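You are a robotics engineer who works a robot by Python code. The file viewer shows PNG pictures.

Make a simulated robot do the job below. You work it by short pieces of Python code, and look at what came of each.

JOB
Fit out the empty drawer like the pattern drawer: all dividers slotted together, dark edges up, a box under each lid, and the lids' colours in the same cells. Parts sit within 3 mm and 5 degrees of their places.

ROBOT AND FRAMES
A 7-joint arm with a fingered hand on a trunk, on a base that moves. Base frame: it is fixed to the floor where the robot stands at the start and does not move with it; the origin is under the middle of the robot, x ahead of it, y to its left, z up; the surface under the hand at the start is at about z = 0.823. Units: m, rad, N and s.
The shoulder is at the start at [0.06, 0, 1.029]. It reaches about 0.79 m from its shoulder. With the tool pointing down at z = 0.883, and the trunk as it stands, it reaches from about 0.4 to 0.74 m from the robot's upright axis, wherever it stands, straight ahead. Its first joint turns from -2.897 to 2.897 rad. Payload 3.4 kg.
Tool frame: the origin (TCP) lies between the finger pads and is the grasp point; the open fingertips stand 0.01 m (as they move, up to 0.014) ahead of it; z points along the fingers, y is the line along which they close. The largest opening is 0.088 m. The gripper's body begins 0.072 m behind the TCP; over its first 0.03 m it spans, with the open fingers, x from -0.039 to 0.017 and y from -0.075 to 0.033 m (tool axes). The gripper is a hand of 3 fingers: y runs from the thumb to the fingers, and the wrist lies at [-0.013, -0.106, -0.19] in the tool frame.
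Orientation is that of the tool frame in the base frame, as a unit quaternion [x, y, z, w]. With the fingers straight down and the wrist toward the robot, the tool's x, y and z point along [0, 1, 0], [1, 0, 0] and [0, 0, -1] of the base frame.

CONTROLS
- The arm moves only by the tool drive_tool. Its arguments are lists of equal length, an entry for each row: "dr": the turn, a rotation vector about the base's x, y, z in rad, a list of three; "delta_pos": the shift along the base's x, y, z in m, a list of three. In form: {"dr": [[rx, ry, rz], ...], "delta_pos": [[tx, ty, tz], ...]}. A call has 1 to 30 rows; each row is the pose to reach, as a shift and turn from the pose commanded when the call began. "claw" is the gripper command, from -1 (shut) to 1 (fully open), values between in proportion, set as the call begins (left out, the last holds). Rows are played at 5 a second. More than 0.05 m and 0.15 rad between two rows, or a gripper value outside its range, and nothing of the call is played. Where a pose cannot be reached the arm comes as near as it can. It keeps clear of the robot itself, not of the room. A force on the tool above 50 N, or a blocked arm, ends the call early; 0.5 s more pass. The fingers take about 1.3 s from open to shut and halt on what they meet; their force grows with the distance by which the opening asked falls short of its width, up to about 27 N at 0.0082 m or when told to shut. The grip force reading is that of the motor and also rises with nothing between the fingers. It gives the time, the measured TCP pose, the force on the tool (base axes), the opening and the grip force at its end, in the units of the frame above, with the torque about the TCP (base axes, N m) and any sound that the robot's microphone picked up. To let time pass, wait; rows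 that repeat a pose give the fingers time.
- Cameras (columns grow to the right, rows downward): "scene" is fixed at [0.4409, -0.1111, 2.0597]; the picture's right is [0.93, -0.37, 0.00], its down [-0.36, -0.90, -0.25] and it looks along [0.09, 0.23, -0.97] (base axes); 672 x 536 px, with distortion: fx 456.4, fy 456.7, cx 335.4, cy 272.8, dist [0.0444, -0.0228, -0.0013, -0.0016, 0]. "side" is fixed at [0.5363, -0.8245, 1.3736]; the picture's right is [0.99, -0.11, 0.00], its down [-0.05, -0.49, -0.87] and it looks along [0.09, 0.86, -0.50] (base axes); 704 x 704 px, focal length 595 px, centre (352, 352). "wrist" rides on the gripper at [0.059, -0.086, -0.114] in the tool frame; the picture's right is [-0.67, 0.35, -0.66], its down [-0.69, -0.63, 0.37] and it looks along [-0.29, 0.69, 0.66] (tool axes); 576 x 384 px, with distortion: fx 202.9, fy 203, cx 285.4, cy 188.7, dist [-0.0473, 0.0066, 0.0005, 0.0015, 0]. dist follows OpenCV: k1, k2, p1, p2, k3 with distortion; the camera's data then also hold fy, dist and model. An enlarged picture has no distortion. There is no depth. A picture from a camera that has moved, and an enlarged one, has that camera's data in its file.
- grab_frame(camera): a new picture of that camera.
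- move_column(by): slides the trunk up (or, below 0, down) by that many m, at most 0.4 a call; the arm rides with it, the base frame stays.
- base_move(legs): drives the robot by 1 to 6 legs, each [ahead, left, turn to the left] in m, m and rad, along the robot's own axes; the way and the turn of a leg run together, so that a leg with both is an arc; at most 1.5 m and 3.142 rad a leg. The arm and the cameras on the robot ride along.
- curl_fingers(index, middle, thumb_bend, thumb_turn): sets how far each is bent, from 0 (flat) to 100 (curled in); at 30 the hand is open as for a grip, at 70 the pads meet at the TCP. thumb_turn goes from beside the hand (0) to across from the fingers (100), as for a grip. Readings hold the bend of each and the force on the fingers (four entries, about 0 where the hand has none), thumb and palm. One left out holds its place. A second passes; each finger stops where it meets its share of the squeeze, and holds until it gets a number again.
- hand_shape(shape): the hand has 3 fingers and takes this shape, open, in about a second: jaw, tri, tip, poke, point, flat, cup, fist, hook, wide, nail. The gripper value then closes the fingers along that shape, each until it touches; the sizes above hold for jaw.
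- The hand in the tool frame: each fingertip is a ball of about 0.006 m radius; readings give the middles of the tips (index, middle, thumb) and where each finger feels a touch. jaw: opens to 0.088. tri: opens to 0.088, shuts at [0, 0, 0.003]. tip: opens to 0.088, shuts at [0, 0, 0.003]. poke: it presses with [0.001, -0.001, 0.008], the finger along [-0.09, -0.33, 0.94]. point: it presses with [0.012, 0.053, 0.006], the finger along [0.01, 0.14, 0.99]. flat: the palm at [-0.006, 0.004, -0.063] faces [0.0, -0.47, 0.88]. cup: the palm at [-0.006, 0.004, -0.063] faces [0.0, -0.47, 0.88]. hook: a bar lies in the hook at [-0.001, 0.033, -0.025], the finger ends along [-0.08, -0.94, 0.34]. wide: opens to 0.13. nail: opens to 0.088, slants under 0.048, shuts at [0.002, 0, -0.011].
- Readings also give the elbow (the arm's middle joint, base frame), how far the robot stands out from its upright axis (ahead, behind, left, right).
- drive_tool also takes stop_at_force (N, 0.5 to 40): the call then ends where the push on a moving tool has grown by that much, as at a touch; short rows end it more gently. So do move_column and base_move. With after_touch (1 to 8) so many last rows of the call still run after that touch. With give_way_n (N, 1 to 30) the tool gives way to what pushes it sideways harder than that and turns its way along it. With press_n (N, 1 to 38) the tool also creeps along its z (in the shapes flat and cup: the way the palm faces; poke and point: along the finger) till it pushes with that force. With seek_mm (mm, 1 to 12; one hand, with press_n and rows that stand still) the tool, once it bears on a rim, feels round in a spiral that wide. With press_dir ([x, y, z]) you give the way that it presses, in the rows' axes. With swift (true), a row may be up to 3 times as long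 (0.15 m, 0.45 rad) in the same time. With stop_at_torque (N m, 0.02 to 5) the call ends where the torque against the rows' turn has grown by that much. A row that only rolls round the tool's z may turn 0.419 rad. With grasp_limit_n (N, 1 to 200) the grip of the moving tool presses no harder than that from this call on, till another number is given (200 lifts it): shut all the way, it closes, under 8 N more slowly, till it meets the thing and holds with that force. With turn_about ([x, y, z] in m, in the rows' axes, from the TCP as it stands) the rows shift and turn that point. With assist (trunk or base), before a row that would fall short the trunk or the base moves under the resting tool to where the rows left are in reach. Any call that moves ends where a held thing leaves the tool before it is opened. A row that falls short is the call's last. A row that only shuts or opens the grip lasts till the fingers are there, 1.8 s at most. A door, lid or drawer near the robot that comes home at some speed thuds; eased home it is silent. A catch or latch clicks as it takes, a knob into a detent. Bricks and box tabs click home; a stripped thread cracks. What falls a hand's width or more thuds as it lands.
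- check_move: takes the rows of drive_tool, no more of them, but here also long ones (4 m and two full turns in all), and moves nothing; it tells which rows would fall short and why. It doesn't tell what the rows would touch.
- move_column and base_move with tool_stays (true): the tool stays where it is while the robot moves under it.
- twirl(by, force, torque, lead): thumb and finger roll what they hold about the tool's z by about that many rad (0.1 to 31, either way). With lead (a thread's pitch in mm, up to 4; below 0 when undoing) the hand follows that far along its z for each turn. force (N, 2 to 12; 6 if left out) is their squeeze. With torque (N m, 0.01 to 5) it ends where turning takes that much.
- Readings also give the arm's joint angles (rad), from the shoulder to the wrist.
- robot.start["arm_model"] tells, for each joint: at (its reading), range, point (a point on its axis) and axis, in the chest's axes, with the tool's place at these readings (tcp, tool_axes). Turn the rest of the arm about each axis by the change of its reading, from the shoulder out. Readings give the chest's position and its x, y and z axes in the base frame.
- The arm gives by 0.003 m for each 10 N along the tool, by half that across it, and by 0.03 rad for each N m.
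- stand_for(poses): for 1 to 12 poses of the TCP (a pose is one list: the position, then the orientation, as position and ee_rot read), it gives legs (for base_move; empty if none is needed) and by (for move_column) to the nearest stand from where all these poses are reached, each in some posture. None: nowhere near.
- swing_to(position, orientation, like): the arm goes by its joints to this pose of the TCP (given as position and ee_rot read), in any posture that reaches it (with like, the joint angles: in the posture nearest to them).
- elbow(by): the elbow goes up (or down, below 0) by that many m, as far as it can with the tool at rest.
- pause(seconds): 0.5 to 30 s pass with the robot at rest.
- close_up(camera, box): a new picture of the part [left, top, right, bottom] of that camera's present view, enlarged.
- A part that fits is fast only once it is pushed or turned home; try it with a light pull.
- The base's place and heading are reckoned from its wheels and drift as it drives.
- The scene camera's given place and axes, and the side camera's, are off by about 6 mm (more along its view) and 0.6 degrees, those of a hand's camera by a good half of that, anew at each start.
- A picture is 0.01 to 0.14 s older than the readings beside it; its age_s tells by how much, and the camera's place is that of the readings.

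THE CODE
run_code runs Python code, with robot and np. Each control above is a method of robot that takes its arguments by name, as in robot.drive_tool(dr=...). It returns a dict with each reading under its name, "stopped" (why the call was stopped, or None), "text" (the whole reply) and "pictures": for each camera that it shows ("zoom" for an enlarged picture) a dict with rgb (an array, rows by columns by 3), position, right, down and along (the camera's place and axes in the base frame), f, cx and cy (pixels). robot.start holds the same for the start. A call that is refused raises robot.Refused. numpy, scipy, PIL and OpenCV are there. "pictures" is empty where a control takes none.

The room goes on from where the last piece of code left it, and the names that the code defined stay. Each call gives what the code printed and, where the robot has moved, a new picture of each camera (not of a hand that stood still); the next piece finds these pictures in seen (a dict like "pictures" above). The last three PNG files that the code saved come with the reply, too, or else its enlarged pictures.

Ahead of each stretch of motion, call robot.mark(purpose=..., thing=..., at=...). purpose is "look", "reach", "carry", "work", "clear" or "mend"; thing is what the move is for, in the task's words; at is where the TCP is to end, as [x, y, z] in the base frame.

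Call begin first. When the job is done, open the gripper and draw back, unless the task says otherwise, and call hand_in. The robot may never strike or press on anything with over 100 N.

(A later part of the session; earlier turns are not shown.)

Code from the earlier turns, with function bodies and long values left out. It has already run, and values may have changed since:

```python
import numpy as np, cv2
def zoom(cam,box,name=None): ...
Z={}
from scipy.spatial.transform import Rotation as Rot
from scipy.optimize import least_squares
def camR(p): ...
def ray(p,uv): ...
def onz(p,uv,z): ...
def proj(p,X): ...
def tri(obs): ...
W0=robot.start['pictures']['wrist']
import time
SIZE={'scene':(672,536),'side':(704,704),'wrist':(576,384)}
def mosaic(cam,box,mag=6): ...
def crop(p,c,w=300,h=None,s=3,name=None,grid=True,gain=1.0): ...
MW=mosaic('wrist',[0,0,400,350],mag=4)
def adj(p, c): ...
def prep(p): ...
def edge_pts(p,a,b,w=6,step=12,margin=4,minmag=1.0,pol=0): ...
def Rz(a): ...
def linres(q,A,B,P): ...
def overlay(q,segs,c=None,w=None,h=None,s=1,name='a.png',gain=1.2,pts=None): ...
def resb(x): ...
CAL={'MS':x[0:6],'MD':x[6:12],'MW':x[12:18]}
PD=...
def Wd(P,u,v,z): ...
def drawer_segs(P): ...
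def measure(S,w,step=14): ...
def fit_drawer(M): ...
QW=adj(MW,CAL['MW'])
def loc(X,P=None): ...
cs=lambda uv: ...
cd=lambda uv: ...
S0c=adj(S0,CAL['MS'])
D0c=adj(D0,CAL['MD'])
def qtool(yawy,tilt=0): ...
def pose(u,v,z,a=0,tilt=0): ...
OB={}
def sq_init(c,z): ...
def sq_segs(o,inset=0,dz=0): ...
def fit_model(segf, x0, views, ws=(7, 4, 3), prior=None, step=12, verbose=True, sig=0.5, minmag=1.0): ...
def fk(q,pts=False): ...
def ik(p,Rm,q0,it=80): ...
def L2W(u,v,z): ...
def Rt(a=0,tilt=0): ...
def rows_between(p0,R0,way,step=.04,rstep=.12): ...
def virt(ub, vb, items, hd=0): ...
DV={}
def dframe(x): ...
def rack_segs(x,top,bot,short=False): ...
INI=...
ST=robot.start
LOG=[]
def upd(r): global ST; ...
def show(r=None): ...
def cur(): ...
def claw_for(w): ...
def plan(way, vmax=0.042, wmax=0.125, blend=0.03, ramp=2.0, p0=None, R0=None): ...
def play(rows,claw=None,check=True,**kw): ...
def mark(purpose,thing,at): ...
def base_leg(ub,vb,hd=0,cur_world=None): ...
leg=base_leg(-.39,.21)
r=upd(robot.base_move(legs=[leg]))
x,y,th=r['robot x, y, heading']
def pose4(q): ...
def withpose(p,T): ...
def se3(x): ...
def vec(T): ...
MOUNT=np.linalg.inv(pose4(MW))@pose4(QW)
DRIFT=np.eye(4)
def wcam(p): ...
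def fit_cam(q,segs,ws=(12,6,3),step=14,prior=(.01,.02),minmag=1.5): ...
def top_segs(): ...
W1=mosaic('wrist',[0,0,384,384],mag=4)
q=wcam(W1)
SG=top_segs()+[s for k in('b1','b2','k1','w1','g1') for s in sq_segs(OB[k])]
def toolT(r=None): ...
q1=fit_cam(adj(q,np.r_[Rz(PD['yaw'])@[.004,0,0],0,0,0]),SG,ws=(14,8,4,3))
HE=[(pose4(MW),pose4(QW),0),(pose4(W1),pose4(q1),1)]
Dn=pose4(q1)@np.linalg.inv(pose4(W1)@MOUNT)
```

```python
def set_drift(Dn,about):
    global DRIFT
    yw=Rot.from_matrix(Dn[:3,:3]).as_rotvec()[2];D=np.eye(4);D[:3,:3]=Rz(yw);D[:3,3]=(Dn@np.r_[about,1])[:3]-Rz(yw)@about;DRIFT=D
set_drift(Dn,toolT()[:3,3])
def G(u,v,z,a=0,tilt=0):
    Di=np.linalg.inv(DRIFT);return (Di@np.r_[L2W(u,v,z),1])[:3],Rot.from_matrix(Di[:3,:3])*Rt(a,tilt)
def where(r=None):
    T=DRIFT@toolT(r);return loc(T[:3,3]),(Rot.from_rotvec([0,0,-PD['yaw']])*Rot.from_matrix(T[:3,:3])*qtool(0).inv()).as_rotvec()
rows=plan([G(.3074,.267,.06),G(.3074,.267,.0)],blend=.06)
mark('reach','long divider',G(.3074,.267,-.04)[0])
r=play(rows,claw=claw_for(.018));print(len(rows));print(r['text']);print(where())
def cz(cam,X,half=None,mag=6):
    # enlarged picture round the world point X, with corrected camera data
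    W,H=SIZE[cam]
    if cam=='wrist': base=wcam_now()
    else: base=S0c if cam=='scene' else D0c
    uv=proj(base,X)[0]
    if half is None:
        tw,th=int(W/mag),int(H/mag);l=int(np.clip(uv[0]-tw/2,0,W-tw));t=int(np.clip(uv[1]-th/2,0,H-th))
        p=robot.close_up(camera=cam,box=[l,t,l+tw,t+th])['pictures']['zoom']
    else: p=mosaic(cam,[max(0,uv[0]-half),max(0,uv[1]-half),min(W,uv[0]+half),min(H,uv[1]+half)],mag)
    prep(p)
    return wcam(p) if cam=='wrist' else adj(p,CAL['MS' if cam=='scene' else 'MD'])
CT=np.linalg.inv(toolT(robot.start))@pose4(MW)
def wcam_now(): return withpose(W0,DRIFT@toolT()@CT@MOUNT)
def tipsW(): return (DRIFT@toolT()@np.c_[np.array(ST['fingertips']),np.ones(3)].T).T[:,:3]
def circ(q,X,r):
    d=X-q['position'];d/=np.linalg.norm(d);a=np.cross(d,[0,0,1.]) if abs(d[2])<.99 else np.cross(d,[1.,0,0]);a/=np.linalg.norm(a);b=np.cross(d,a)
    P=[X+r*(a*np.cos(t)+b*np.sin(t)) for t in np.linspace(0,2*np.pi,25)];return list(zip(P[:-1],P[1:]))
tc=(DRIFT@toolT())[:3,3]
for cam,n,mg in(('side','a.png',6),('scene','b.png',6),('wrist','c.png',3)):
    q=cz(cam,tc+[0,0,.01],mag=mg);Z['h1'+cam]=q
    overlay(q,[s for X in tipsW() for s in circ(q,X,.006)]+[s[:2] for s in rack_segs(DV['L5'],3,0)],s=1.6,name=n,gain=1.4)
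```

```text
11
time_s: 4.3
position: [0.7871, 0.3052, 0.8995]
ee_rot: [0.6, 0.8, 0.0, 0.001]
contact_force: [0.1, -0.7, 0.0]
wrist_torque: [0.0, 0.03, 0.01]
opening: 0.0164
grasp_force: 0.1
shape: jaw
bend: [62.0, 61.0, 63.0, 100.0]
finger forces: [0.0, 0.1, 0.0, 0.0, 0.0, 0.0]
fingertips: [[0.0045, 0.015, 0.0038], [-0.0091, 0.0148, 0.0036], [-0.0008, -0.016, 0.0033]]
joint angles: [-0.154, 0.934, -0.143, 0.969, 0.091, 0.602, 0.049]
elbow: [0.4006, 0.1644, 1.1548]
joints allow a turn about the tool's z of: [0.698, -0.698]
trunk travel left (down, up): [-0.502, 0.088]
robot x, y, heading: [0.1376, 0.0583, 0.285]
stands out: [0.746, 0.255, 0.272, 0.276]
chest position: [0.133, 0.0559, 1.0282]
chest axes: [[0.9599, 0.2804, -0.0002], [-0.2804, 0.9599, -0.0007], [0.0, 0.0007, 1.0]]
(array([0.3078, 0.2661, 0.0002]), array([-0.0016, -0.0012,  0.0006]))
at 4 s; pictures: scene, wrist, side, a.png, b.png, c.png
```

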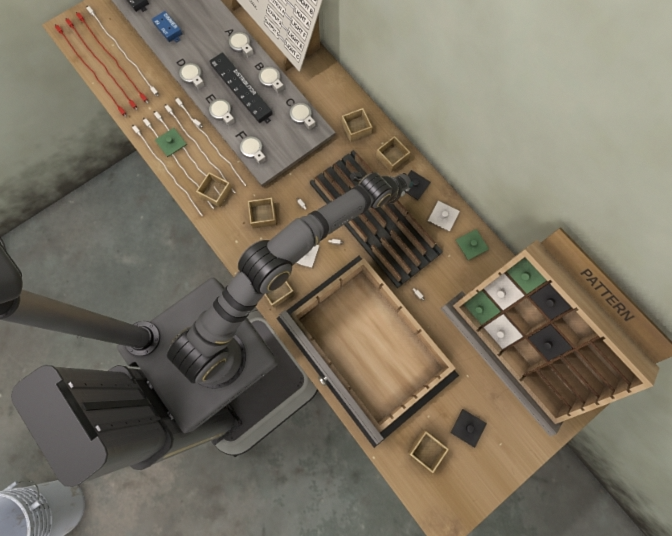

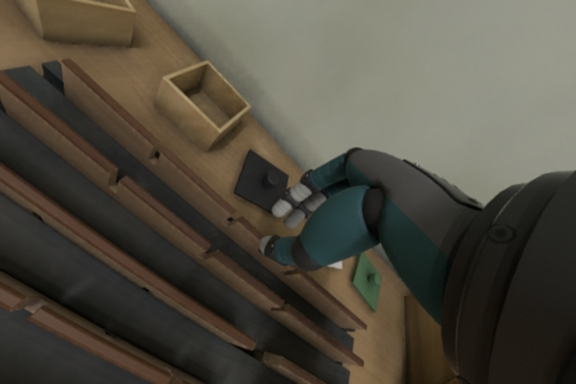

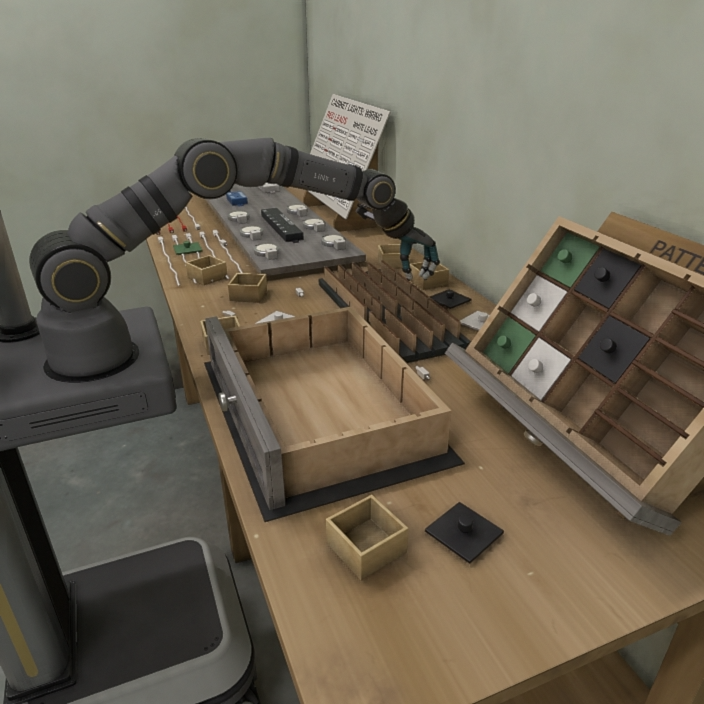

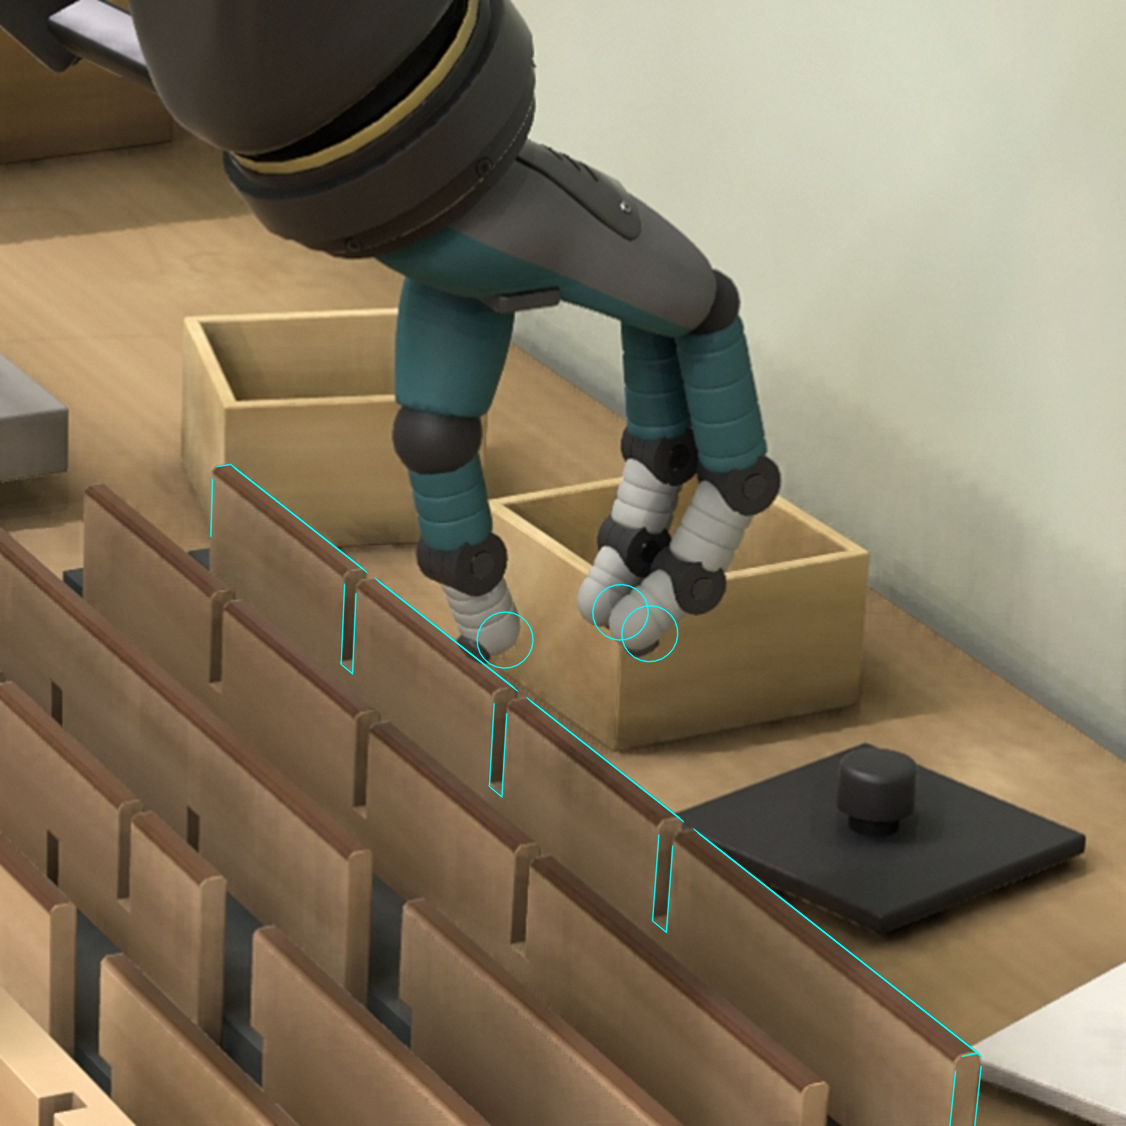

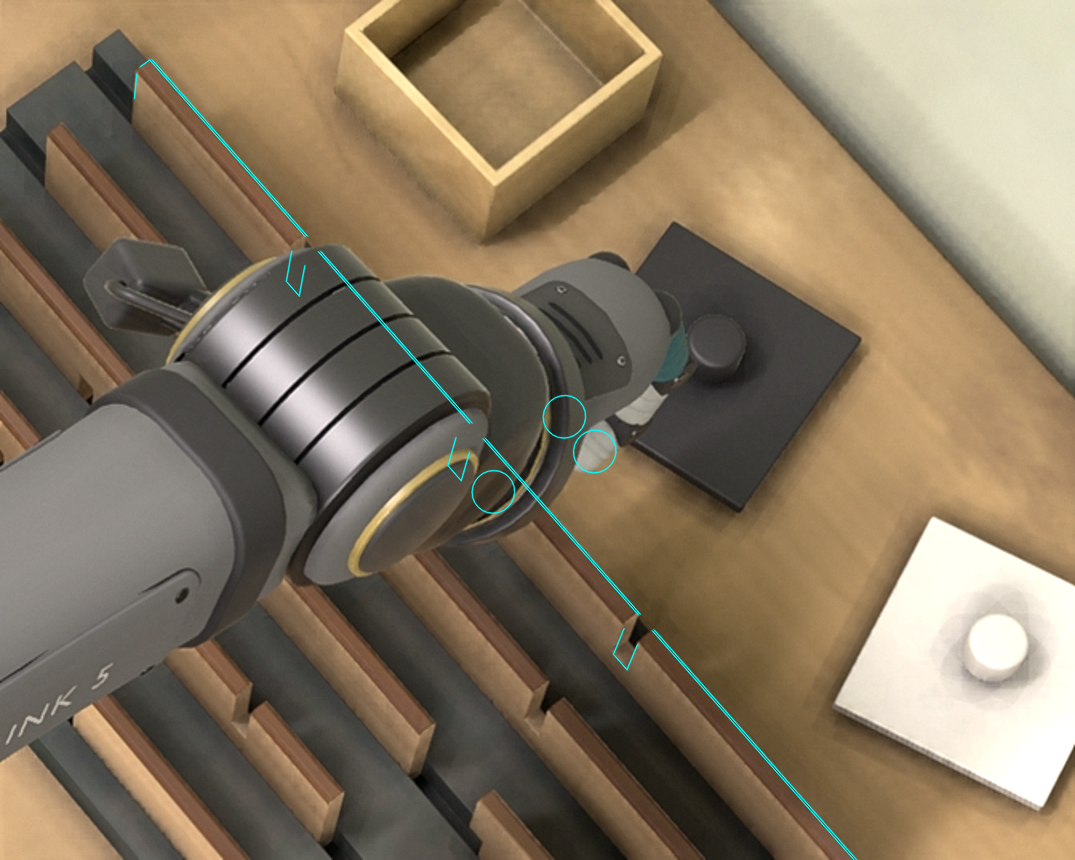

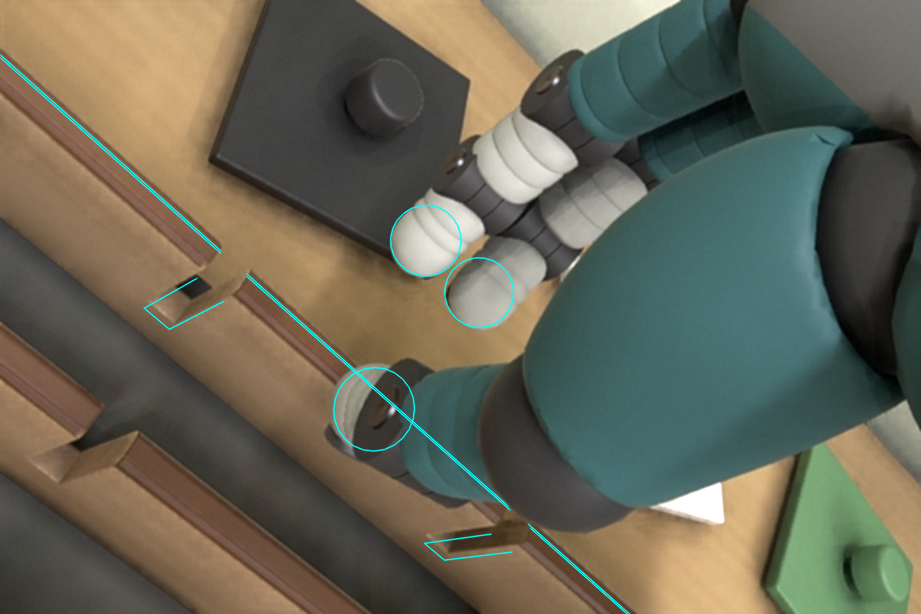

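```python
W2=mosaic('wrist',[0,0,384,384],mag=3);q=wcam(W2)
def rack_w(keys):
    S=[]
    for k in keys:
        tp,bt=INI[k][3:];S+=[s[:2] for s in rack_segs(DV[k],len(tp),len(bt)) if s[2]==['D','S']]
    return S
SG2=[s for k in('b1','b2','k1') for s in sq_segs(OB[k])]+[s for k in('b1','b2') for s in sq_segs(OB[k],inset=.0037)]+sq_segs(OB['g1'])+rack_w(['L5','L4','C3','C2'])
q2=fit_cam(q,SG2,ws=(8,5,3))
overlay(q2,SG2,s=1,name='a.png')
HE.append((pose4(W2),pose4(q2),1))
Dn=pose4(q2)@np.linalg.inv(pose4(W2)@MOUNT);print(vec(Dn));print('TCP shift',(Dn@toolT())[:3,3]-toolT()[:3,3],loc((Dn@toolT())[:3,3]))
print(np.linalg.inv(toolT())@pose4(W2))
qw=withpose(Z['h1wrist'],pose4(q2))
un=lambda uv,s=1.6:(np.array(uv)+.5)/s-.5
for n,a,b,i in(('index',(607,602),(425,241),0),('middle',(637,624),(481,293),1)):
    X,e=tri([(Z['h1side'],un(a)),(qw,un(b))]);print(n,loc(X),e,'reading',loc(tipsW()[i]))
print(loc(tri([(Z['h1side'],un((637,624))),(Z['h1scene'],un((592,452)))])[0]))
```

```text
cam fit n 191 med 0.28 inl 0.91 corr [-0.0017 -0.0008  0.0007  0.0026 -0.0014 -0.0011]
[ 0.0026  0.0036 -0.0001  0.0026 -0.0014  0.0001]
TCP shift [0.0013 0.0013 0.0018] [0.3061 0.266  0.0009]
[[-0.6689 -0.6864 -0.2853  0.059 ]
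 [ 0.35   -0.6294  0.6938 -0.0852]
 [-0.6558  0.3642  0.6612 -0.1132]
 [ 0.      0.      0.      1.    ]]
index [ 0.3196  0.2712 -0.0012] [0.12, 0.12] reading [ 0.3228  0.2706 -0.0036]
middle [ 0.3196  0.2574 -0.0009] [0.01, 0.01] reading [ 0.3226  0.257  -0.0034]
[ 0.32    0.2567 -0.0006]
at 4 s; pictures: a.png
```

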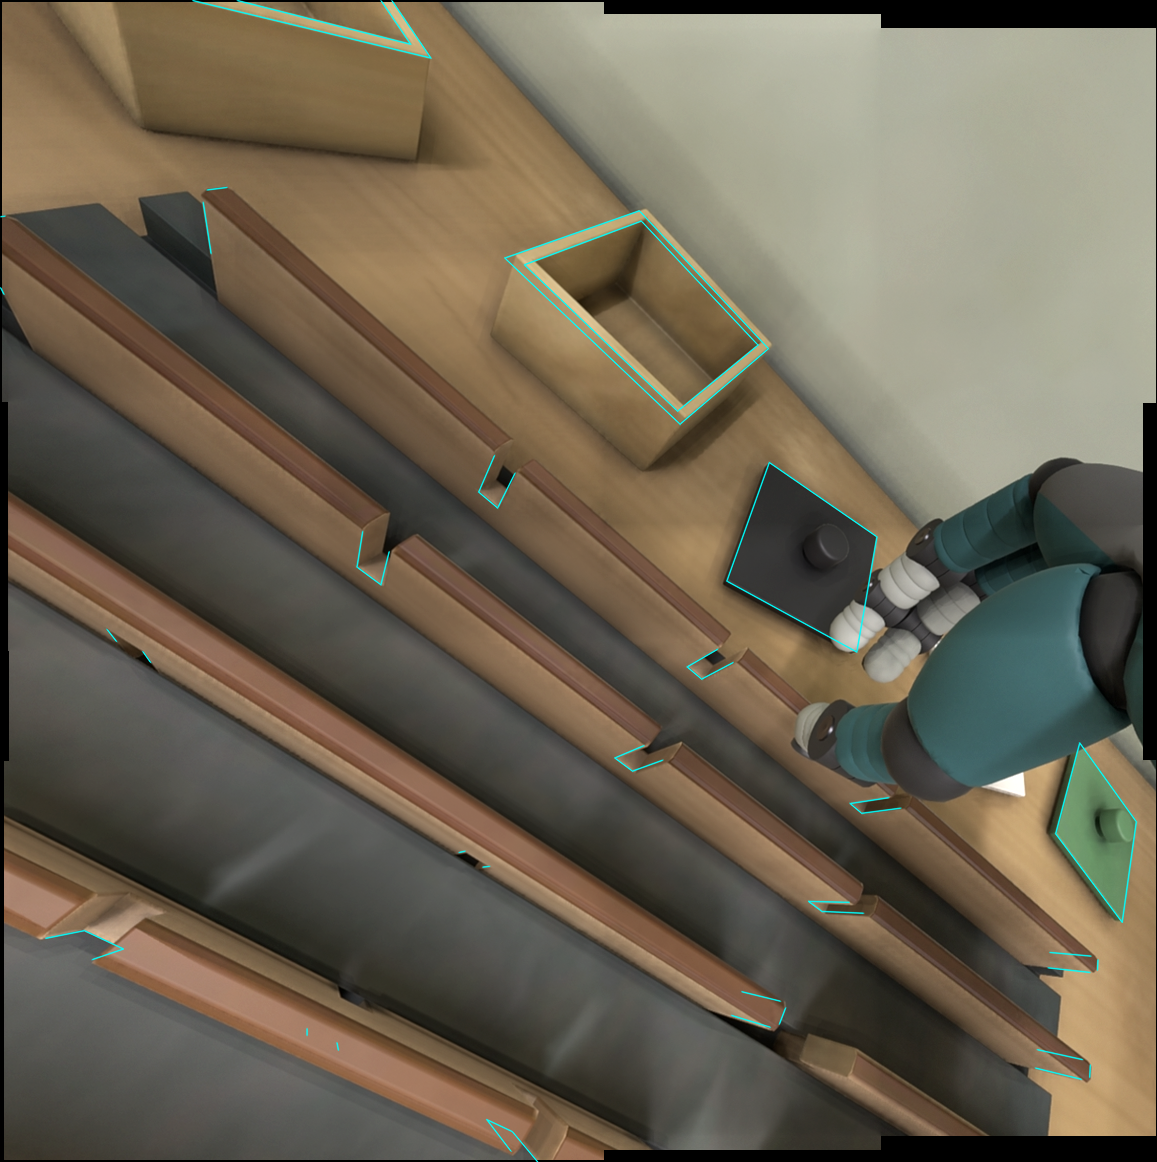

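```python
tcp_true=(DRIFT@toolT())[:3,3]+Rz(PD['yaw'])@[-.003,.0005,.0025]
Tt=DRIFT@toolT();Tt[:3,3]=tcp_true
for n,a,b in(('iDIP',(632,545),(485,190)),('iPIP',(657,450),(572,112)),('mDIP',(692,580),(545,240)),('tIP',(462,562),(395,420)),('tMCP',(437,437),(555,440))):
    X,e=tri([(Z['h1side'],un(a)),(qw,un(b))]);print(n,(np.linalg.inv(Tt)@np.r_[X,1])[:3],e)
# mount: keep orientation, move the place so that camera and fingertips agree
dT=tcp_true-(Dn@toolT())[:3,3]
MOUNT[:3,3]-=pose4(q2)[:3,:3].T@dT;print(vec(MOUNT))
CAMT=np.linalg.inv(Tt)@pose4(q2)   # true camera in the tool frame
print(CAMT)
DRIFT[:3,3]+=Rz(PD['yaw'])@[-.003,.0005,.0025]
print(where())
rows=plan([G(.3074,.267,-.012),G(.3074,.267,-.037)],vmax=.015,blend=.005)
mark('reach','long divider',G(.3074,.267,-.037)[0])
r=play(rows);show();print(where())
r=play(np.zeros((3,6)),claw=-1,check=False);print(r['text']);print(where())
tc=(DRIFT@toolT())[:3,3]
for cam,n,mg in(('side','a.png',6),('wrist','c.png',3)):
    q=cz(cam,tc+[0,0,.01],mag=mg);Z['h2'+cam]=q
    overlay(q,[s for X in tipsW() for s in circ(q,X,.006)]+[s[:2] for s in rack_segs(DV['L5'],3,0)],s=1.5,name=n,gain=1.4)
```

```text
iDIP [ 0.0051  0.0207 -0.0085] [0.15, 0.15]
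iPIP [ 0.0077  0.0267 -0.0282] [0.21, 0.21]
mDIP [-0.0115  0.0263 -0.0054] [0.2, 0.2]
tIP [ 0.003  -0.0227 -0.0114] [0.89, 0.89]
tMCP [ 0.0014 -0.0305 -0.0414] [0.56, 0.56]
[-0.0001  0.0002  0.0023 -0.0022 -0.0029 -0.0016]
[[-0.6703 -0.6855 -0.2843  0.0581]
 [ 0.3509 -0.6303  0.6925 -0.0839]
 [-0.6539  0.3645  0.663  -0.1115]
 [ 0.      0.      0.      1.    ]]
(array([0.3048, 0.2666, 0.0027]), array([-0.0016, -0.0012,  0.0006]))
t 5.8 stop None pos [0.7897, 0.306, 0.8603] F [0.5, 0.4, -0.5] T [0.01, 0.04, 0.0] open 0.0164 grip 0.0
(array([ 0.3075,  0.2667, -0.0365]), array([-0.0016, -0.0012,  0.0006]))
time_s: 8.0
position: [0.7899, 0.306, 0.8608]
ee_rot: [0.6, 0.8, 0.001, 0.001]
contact_force: [0.3, 0.5, 0.2]
mean force: [0.64, 0.19, -0.09]
wrist_torque: [-0.01, -0.01, 0.0]
opening: 0.0003
grasp_force: 27.4
shape: jaw
bend: [69.0, 70.0, 70.0, 100.0]
finger forces: [17.0, 9.5, 0.0, 0.0, 25.3, 0.1]
fingertips: [[0.005, 0.0059, 0.004], [-0.0092, 0.0064, 0.0025], [0.0002, -0.0059, 0.0025]]
touch: [[0.005, 0.0031, 0.0043], [-0.0091, 0.0027, 0.0027], [-0.0001, -0.0027, 0.0024]]
joint angles: [-0.152, 1.0, -0.138, 0.977, 0.093, 0.525, 0.051]
elbow: [0.4065, 0.1682, 1.1404]
joints allow a turn about the tool's z of: [0.698, -0.698]
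trunk travel left (down, up): [-0.502, 0.088]
robot x, y, heading: [0.1376, 0.0583, 0.285]
stands out: [0.742, 0.255, 0.272, 0.276]
chest position: [0.1332, 0.056, 1.0281]
chest axes: [[0.9599, 0.2804, -0.0004], [-0.2804, 0.9599, -0.0007], [0.0002, 0.0008, 1.0]]
(array([ 0.3077,  0.2666, -0.036 ]), array([-0.0004, -0.0028,  0.0006]))
at 8 s; pictures: scene, wrist, side, a.png, c.png
```

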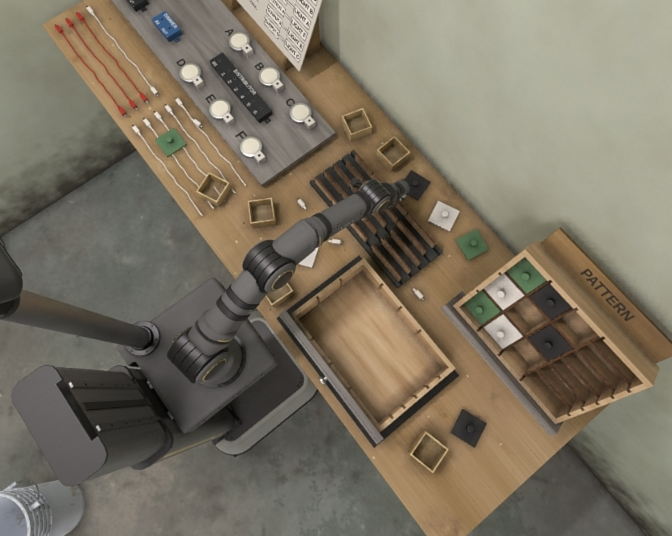

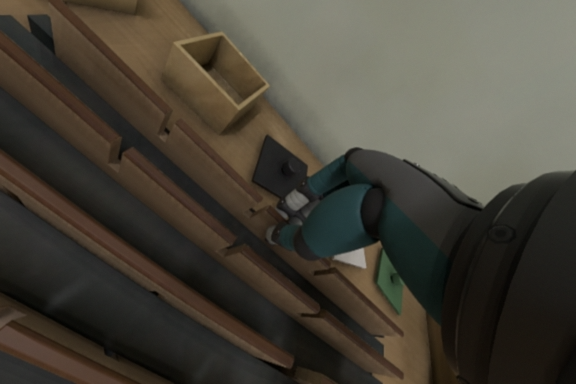

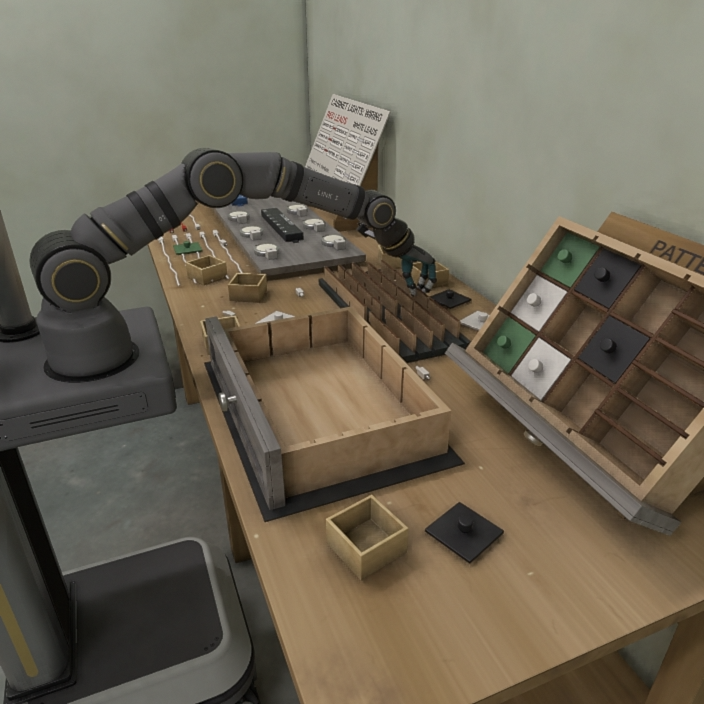

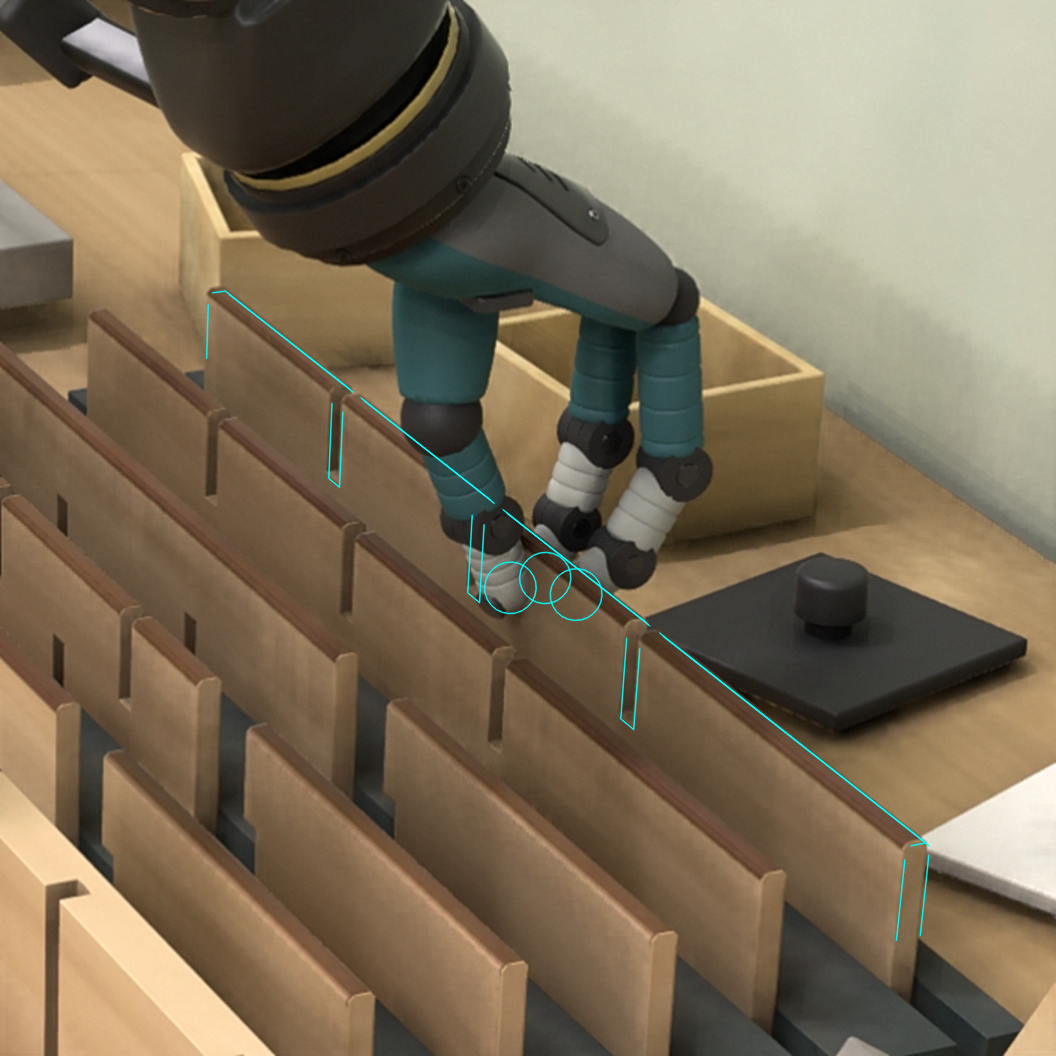

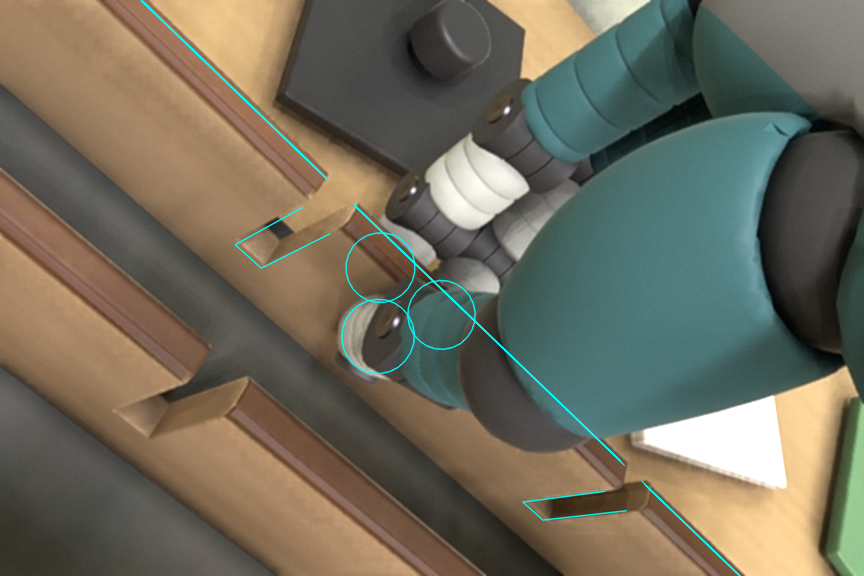

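```python
rows=plan([G(.3076,.2666,.065),G(.13,.14,.07),G(.038,-.0025,.062),G(.038,-.0025,.045)],blend=[.04,.08,.015],vmax=.035,ramp=3)
mark('carry','long divider',G(.038,-.0025,-.028)[0])
r=play(rows);print(len(rows));print(r['text']);print(where())
Z['a']=cz('side',L2W(.038,-.17,.02));Z['b']=cz('side',L2W(.038,.17,.02));Z['c']=cz('scene',L2W(.038,-.17,.02))
for k in'abc': overlay(Z[k],[],s=1.3,name=k+'.png')
```

```text
17
time_s: 12.7
position: [0.6054, -0.0268, 0.9421]
ee_rot: [0.6, 0.8, -0.001, -0.004]
contact_force: [-0.6, 0.5, -0.1]
wrist_torque: [-0.02, -0.01, -0.04]
opening: 0.0003
grasp_force: 27.1
shape: jaw
bend: [69.0, 70.0, 70.0, 100.0]
finger forces: [16.6, 9.0, 0.0, 0.0, 25.7, 0.0]
fingertips: [[0.005, 0.0059, 0.004], [-0.0092, 0.0064, 0.0025], [0.0002, -0.0059, 0.0025]]
touch: [[0.0051, 0.0036, 0.0046], [-0.0094, 0.0027, 0.003], [0.0012, -0.0032, 0.0012]]
joint angles: [0.618, 0.155, -0.089, 2.016, 0.785, 0.604, -1.279]
elbow: [0.2602, 0.0495, 1.2786]
joints allow a turn about the tool's z of: [0.349, -2.618]
trunk travel left (down, up): [-0.502, 0.088]
robot x, y, heading: [0.1376, 0.0583, 0.285]
stands out: [0.472, 0.255, 0.272, 0.276]
chest position: [0.1325, 0.0552, 1.0281]
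chest axes: [[0.9599, 0.2804, 0.0004], [-0.2804, 0.9599, -0.0002], [-0.0004, 0.0001, 1.0]]
(array([ 0.0376, -0.0014,  0.0453]), array([0.0052, 0.0064, 0.0006]))
at 13 s; pictures: scene, wrist, side, a.png, b.png, c.png
```

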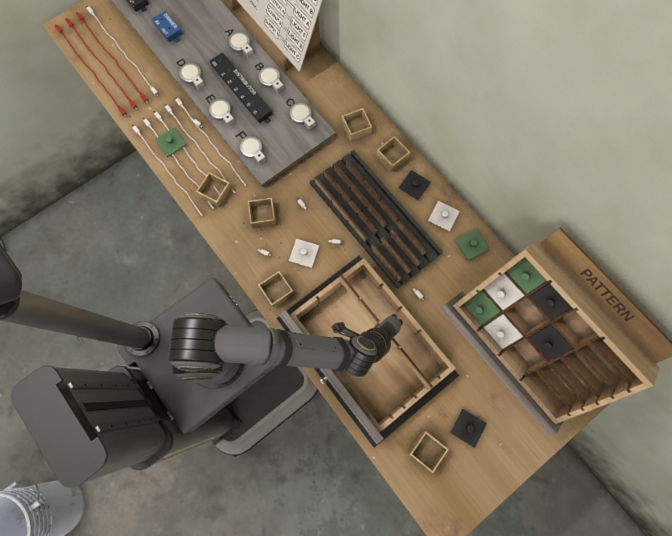

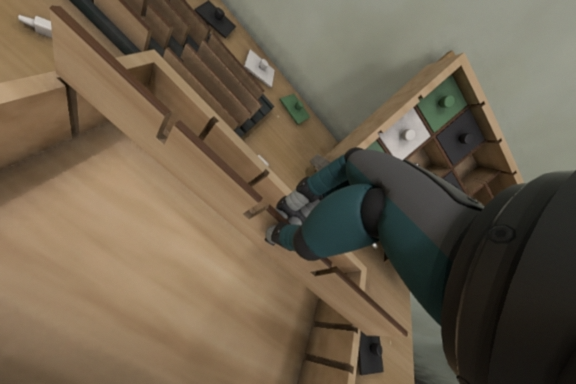

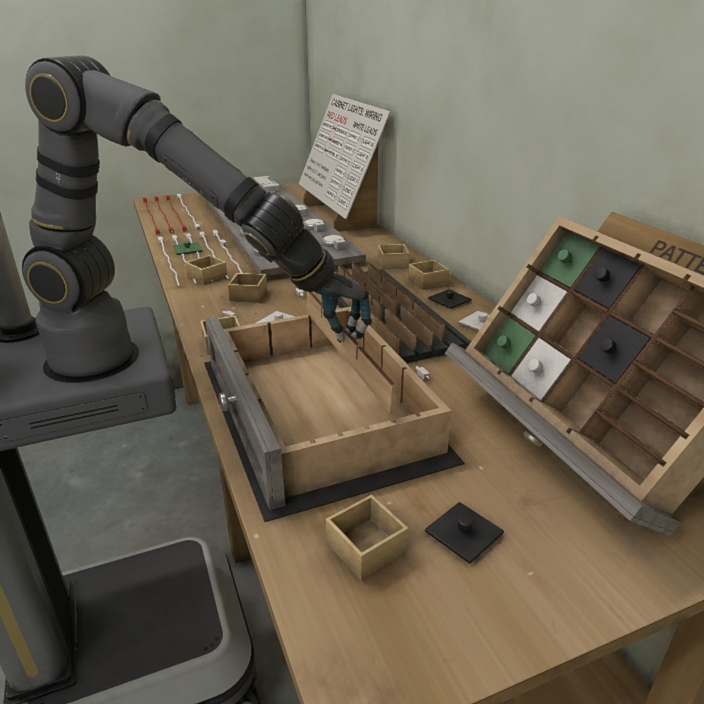

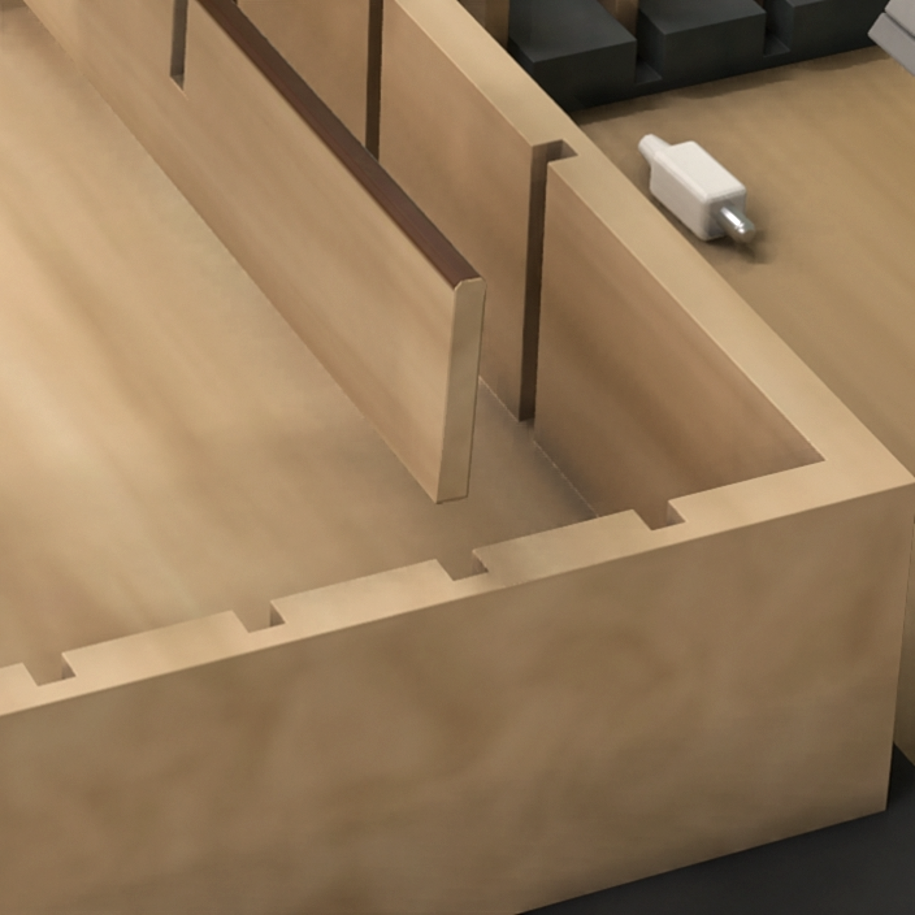

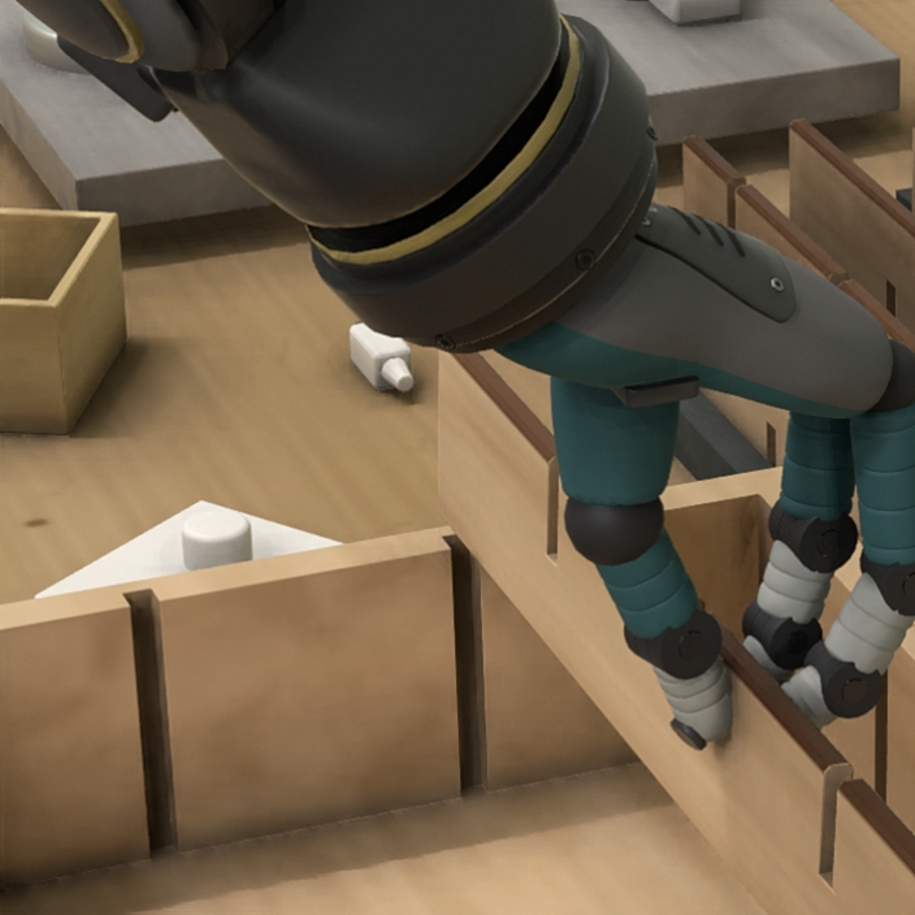

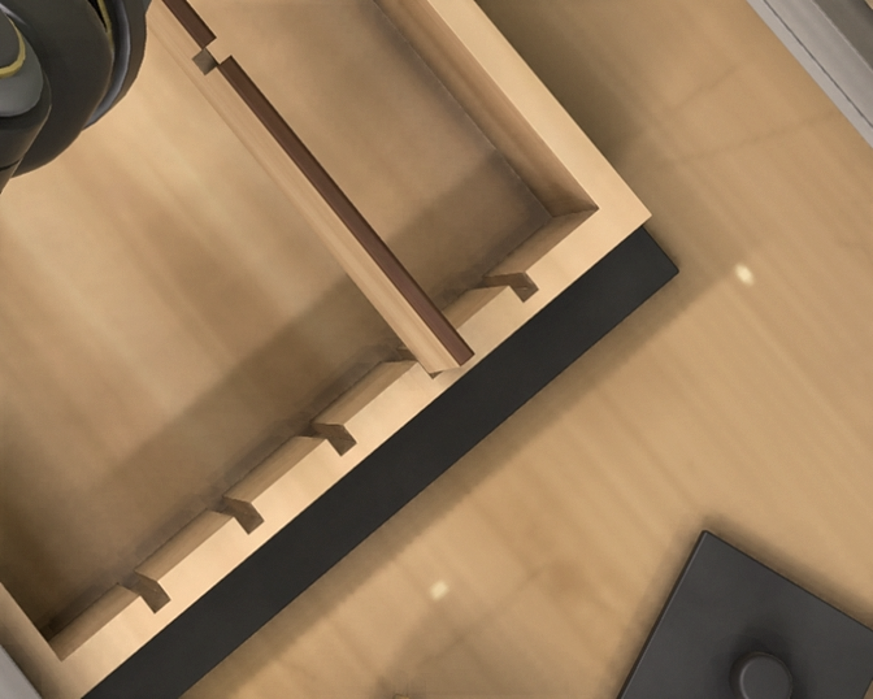

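```python
def segdist(P0,P1,A,B):
    # least distance between segments P0->P1[i] (many) and A->B
    d1=P1-P0;d2=B-A;r=P0-A;a=(d1*d1).sum(1);e=d2@d2+1e-12;f=d2@r;c=d1@r;b=d1@d2
    s=np.clip((b*f-c*e)/np.maximum(a*e-b*b,1e-12),0,1);t=np.clip((b*s+f)/e,0,1);s=np.clip((b*t-c)/a,0,1)
    return np.linalg.norm(P0+d1*s[:,None]-A-d2*t[:,None],axis=1)
def capsules(cam):
    T=DRIFT@toolT();W=lambda p:(T@np.r_[p,1])[:3];ft=np.array(ST['fingertips']);C=[]
    for k,(mid,base) in enumerate((([.007,.017,-.030],[.008,.018,-.065]),([-.013,.024,-.026],[-.014,.022,-.062]),([.002,-.02,-.042],[0,-.025,-.08]))):
        m=np.array(mid)+[0,ft[k][1]*.65,0];C+=[(W(ft[k]),W(m),.0125),(W(m),W(base),.012 if k<2 else .016)]
    C+=[(W([-.003,.015,-.072]),W([-.008,-.03,-.1]),.024),(W([-.01,-.045,-.108]),W([-.013,-.106,-.19]),.047)]
    if cam!='W':
        el=(DRIFT@np.r_[ST['elbow'],1])[:3];C+=[(W([-.013,-.106,-.19]),el,.055),(W([.059,-.086,-.114]),W([.065,-.095,-.13]),.022),(W([.06,-.09,-.125]),W([0,-.07,-.14]),.012)]
        ch=(DRIFT@np.r_[np.array(ST['chest position'])+.06*np.array(ST['chest axes'][0]),1])[:3];C+=[(el,ch,.06)]
    return C
FIXB=[]  # boxes in the drawer frame: (centre, R, half)
def drawer_boxes():
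    a,b,t=PD['Du']/2,PD['Dv']/2,PD['t'];I=np.eye(3);g=PD['gw']/2;B=[]
    def wall(axis,sg,half,other,cs):
        e=[-other-t]+[k for c in sorted(cs) for k in(c-g,c+g)]+[other+t]
        for i in range(len(cs)+1):
            c=np.array([0,0,-.037]);h=np.array([0,0,.037]);c[axis]=sg*(half+t/2);h[axis]=t/2;c[1-axis]=(e[2*i]+e[2*i+1])/2;h[1-axis]=(e[2*i+1]-e[2*i])/2;B.append((c,I,h))
        c=np.array([0,0,-.037]);h=np.array([0,0,.037]);c[axis]=sg*(half+t-.0025);h[axis]=.0025;h[1-axis]=other+t;B.append((c,I,h))
    for sg in(1,-1): wall(0,sg,a,b,[PD['c1'],PD['c2'],PD['c3']])
    wall(1,1,b,a,[-.038,.038]);wall(1,-1,b,a,[-.076,-.038,0,.038,.076])
    B.append((np.array([-.133,0,-.027]),I,np.array([.0105,.196,.0475])))
    return B
def visible(q,cam,X,boxes,caps):
    ok=np.ones(len(X),bool);C=q['position']
    for A,B,r in caps: ok&=segdist(C,X,A,B)>r
    Rl=Rz(-PD['yaw']);o=np.array([PD['x'],PD['y'],PD['zt']]);Cl=Rl@(C-o);Xl=(X-o)@Rl.T
    for c,R,h in boxes:
        x=(Xl-c)@R;d=(Cl-c)@R-x;d=np.where(np.abs(d)<1e-9,1e-9,d);hh=h-.0003
        t1=(-hh-x)/d;t2=(hh-x)/d;tn=np.minimum(t1,t2).max(1);tf=np.maximum(t1,t2).min(1)
        ok&=~((tf>np.maximum(tn,0))&(tn<1))
    return ok
def meas(views,S,w,boxes,step=12,minmag=1.0,usecaps=True):
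    M=[]
    for k,q in views.items():
        caps=capsules(k[0]) if usecaps else [];Hh,Ww=q['rgb'].shape[:2]
        for i,s in enumerate(S):
            A,B=s[0],s[1]
            if s[2] is not None and not s[2](q['position']): continue
            if min((A-q['position'])@q['along'],(B-q['position'])@q['along'])<.02: continue
            a,b=proj(q,[A,B]);Lp=np.linalg.norm(b-a)
            if Lp<7 or Lp>1e4: continue
            mg=min(4/Lp,.25);n=max(1,int(Lp*(1-2*mg)/step));e=np.linspace(mg,1-mg,n+1);X=A+np.outer(e,B-A);ok=visible(q,k,X,boxes,caps);ok=ok[1:]&ok[:-1];uv=proj(q,X);P=[]
            for j in np.where(ok)[0]:
                if uv[j].min()<0 or uv[j,0]>Ww or uv[j,1]>Hh: continue
                if q['rgb'][int(min(Hh-1,uv[j,1])),int(min(Ww-1,uv[j,0]))].max()==0: continue
                P+=list(edge_pts(q,uv[j],uv[j+1],w=w,step=1e3,margin=0,minmag=minmag))
            if P: M.append((k,i,np.array(P)))
    return M
def fit2(segf,x0,views,prior,boxf=lambda x:[],ws=(8,4,2.5),step=12,tag='',xp=None,minmag=1.0):
    x=np.array(x0,float);xp=np.array(x0,float) if xp is None else xp
    for w in ws:
        M=meas(views,segf(x),w,drawer_boxes()+FIXB+boxf(x),step,minmag);sig=.5*max(1,w/3)
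        def res(y):
            S=segf(y);return np.concatenate([linres(views[k],S[i][0],S[i][1],P)/sig*min(1,(12/len(P))**.25) for k,i,P in M]+[(y-xp)/prior])
        s=least_squares(res,x,loss='cauchy',x_scale=1e-3);x=s.x
    S=segf(x);rr={k:np.concatenate([linres(views[k],S[i][0],S[i][1],P) for kk,i,P in M if kk==k]+[[]]) for k in views}
    print(' ',tag,{k:(len(r),round(float(np.median(np.abs(r))),2),round(float(np.mean(np.abs(r)<1)),2)) for k,r in rr.items() if len(r)})
    fit2.M=M;fit2.S=S;return x
DIM=dict(T=.0058,H=.045,c=.001,nw=.0066,nd=.023)
KIND={'L':dict(L=.3445,top=[-.056,.020,.096],bot=[]),'C':dict(L=.2285,top=[],bot=[-.038,.038]),'N':dict(L=.2285,top=[-.076,0,.076],bot=[-.038,.038]),'S':dict(L=.1205,top=[],bot=[],tab=.0065)}
def dR(x): return Rz(x[3])@Rot.from_rotvec([x[4],0,0]).as_matrix()@Rot.from_rotvec([0,x[5],0]).as_matrix()
def div_segs(x,kind,D=None,L=None):
    D=D or DIM;K=KIND[kind];L=L or K['L'];T,H,c,nw,nd=[D[k] for k in('T','H','c','nw','nd')]
    R=Rz(PD['yaw'])@dR(x);o=L2W(*x[:3]);F=lambda t,s,h:o+R@np.array([t,s,h]);S=[];tab=K.get('tab',0)
    def add(A,B,cond,name):
        m=(np.array(A)+B)/2
        S.append((F(*A),F(*B),lambda C:cond((R.T@(C-o)-m)/np.linalg.norm(R.T@(C-o)-m)),name))
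    for g in(1,-1):
        t=g*T/2;face=lambda d,g=g:g*d[0]>.03
        e=[-L/2]+[k for n in K['top'] for k in(n-nw/2-.001,n+nw/2+.001)]+[L/2]
        for i in range(len(e)//2):
            add((t,e[2*i],-c),(t,e[2*i+1],-c),lambda d,g=g:g*d[0]+d[2]>0,'band')
            add((t-g*c,e[2*i],0),(t-g*c,e[2*i+1],0),lambda d,g=g:g*d[0]+d[2]<0,'sil')
        e=[-L/2]+[k for n in K['bot'] for k in(n-nw/2-.001,n+nw/2+.001)]+[L/2-tab]
        for i in range(len(e)//2): add((t,e[2*i],-H),(t,e[2*i+1],-H),lambda d,g=g:g*d[0]>.08,'bot')
        for j in(1,-1):
            cond=lambda d,g=g,j=j:(g*d[0]>.05 or j*d[1]>.05) and abs(d[0])>.05
            if j==1 and tab:
                add((t,L/2,-.002),(t,L/2,-H/2+.001),cond,'endv');add((t,L/2-tab,-H/2-.001),(t,L/2-tab,-H),cond,'endv2')
            else: add((t,j*L/2,-.002),(t,j*L/2,-H),cond,'endv')
            for n in K['top']: add((t,n+j*nw/2,-.004),(t,n+j*nw/2,-nd),lambda d,g=g:g*d[0]>.1,'notch')
            for n in K['bot']: add((t,n+j*nw/2,-H+nd),(t,n+j*nw/2,-H+.003),lambda d,g=g:g*d[0]>.1,'notch')
        for n in K['top']: add((t,n-nw/2,-nd),(t,n+nw/2,-nd),lambda d,g=g:g*d[0]>.1,'nfloor')
        for n in K['bot']: add((t,n-nw/2,-H+nd),(t,n+nw/2,-H+nd),lambda d,g=g:g*d[0]>.1,'nceil')
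    for j in(1,-1):
        add((-T/2+c/2,j*L/2,0),(T/2-c/2,j*L/2,0),lambda d:True,'endt')
        if not(j==1 and tab): add((-T/2,j*L/2,-H),(T/2,j*L/2,-H),lambda d,j=j:j*d[1]>.05,'endb')
    return S
def views_for(pts,wrist=True,wmag=4):
    V={}
    for k,cam,base,cal in(('S','scene',S0c,'MS'),('D','side',D0c,'MD')):
        uv=proj(base,pts);p=mosaic(cam,list(uv.min(0)-10)+list(uv.max(0)+10));prep(p);V[k]=adj(p,CAL[cal])
    if wrist:
        uv=np.clip(proj(wcam_now(),pts),0,[430,384]);lo=np.maximum(uv.min(0)-45,0);hi=np.minimum(uv.max(0)+30,[430,384])
        V['W']=wcam(mosaic('wrist',list(lo)+list(hi),mag=wmag))
    return V
def fit_wrist(q,boxes=[],extra=[],ws=(8,4,2.5),step=16):
    S=[(s[1],s[2],None) for s in drawer_segs(PD) if s[0][0] in'oig']+extra;c=np.zeros(6)
    for w in ws:
        qq=adj(q,c);M=meas({'W':qq},S,w,drawer_boxes()+FIXB+boxes,step,1.5);sig=.5*max(1,w/3)
        res=lambda y:np.concatenate([linres(adj(q,y),S[i][0],S[i][1],P)/sig for k,i,P in M]+[y[:3]/.003,y[3:]/.005])
        s=least_squares(res,c,loss='cauchy',x_scale=1e-3);c=s.x
    print('  wrist n',len(s.fun),'med',round(np.median(np.abs(s.fun))*sig,2),'inl',round(np.mean(np.abs(s.fun)<2),2),'corr',c*1000)
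    return adj(q,c)
def div_box(x,kind):
    R=dR(x);return [(np.array(x[:3])+R@[0,0,-DIM['H']/2],R,np.array([DIM['T']/2,KIND[kind]['L']/2,DIM['H']/2]))]
def corners(x,kind):
    F=dframe(x);L=KIND[kind]['L'];return np.array([F(0,s*L/2,h) for s in(1,-1) for h in(0,-.06)])
def draw_fit(V,S,names='abc',s=None):
    for (k,q),n in zip(V.items(),names):
        sg=[(a[0],a[1]) for a in S if a[2] is None or a[2](q['position'])]
        overlay(q,sg,s=s or min(1.4,1300/max(q['rgb'].shape[:2])),name=n+'.png')
x=np.array([.0376,.001,.0535,0,0.005,0.006])
t0=time.time();V=views_for(corners(x,'L'));print(time.time()-t0)
V['W']=fit_wrist(V['W'],div_box(x,'L'))
x=fit2(lambda y:div_segs(y,'L'),x,V,np.array([.003,.003,.003,.02,.03,.05]),ws=(12,8,4,2.5));print(x*1000,time.time()-t0)
draw_fit(V,fit2.S)
```

```text
20.107234716415405
  wrist n 259 med 0.15 inl 1.0 corr [ 0.6565 -0.0351 -1.2235 -0.016   1.1977 -2.247 ]
   {'S': (149, 0.48, 0.76), 'D': (157, 0.39, 0.88), 'W': (306, 0.48, 0.79)}
[ 37.7223   0.8526  54.773    0.089  -15.9506  30.4209] 22.99041771888733
at 13 s; pictures: a.png, b.png, c.png
```

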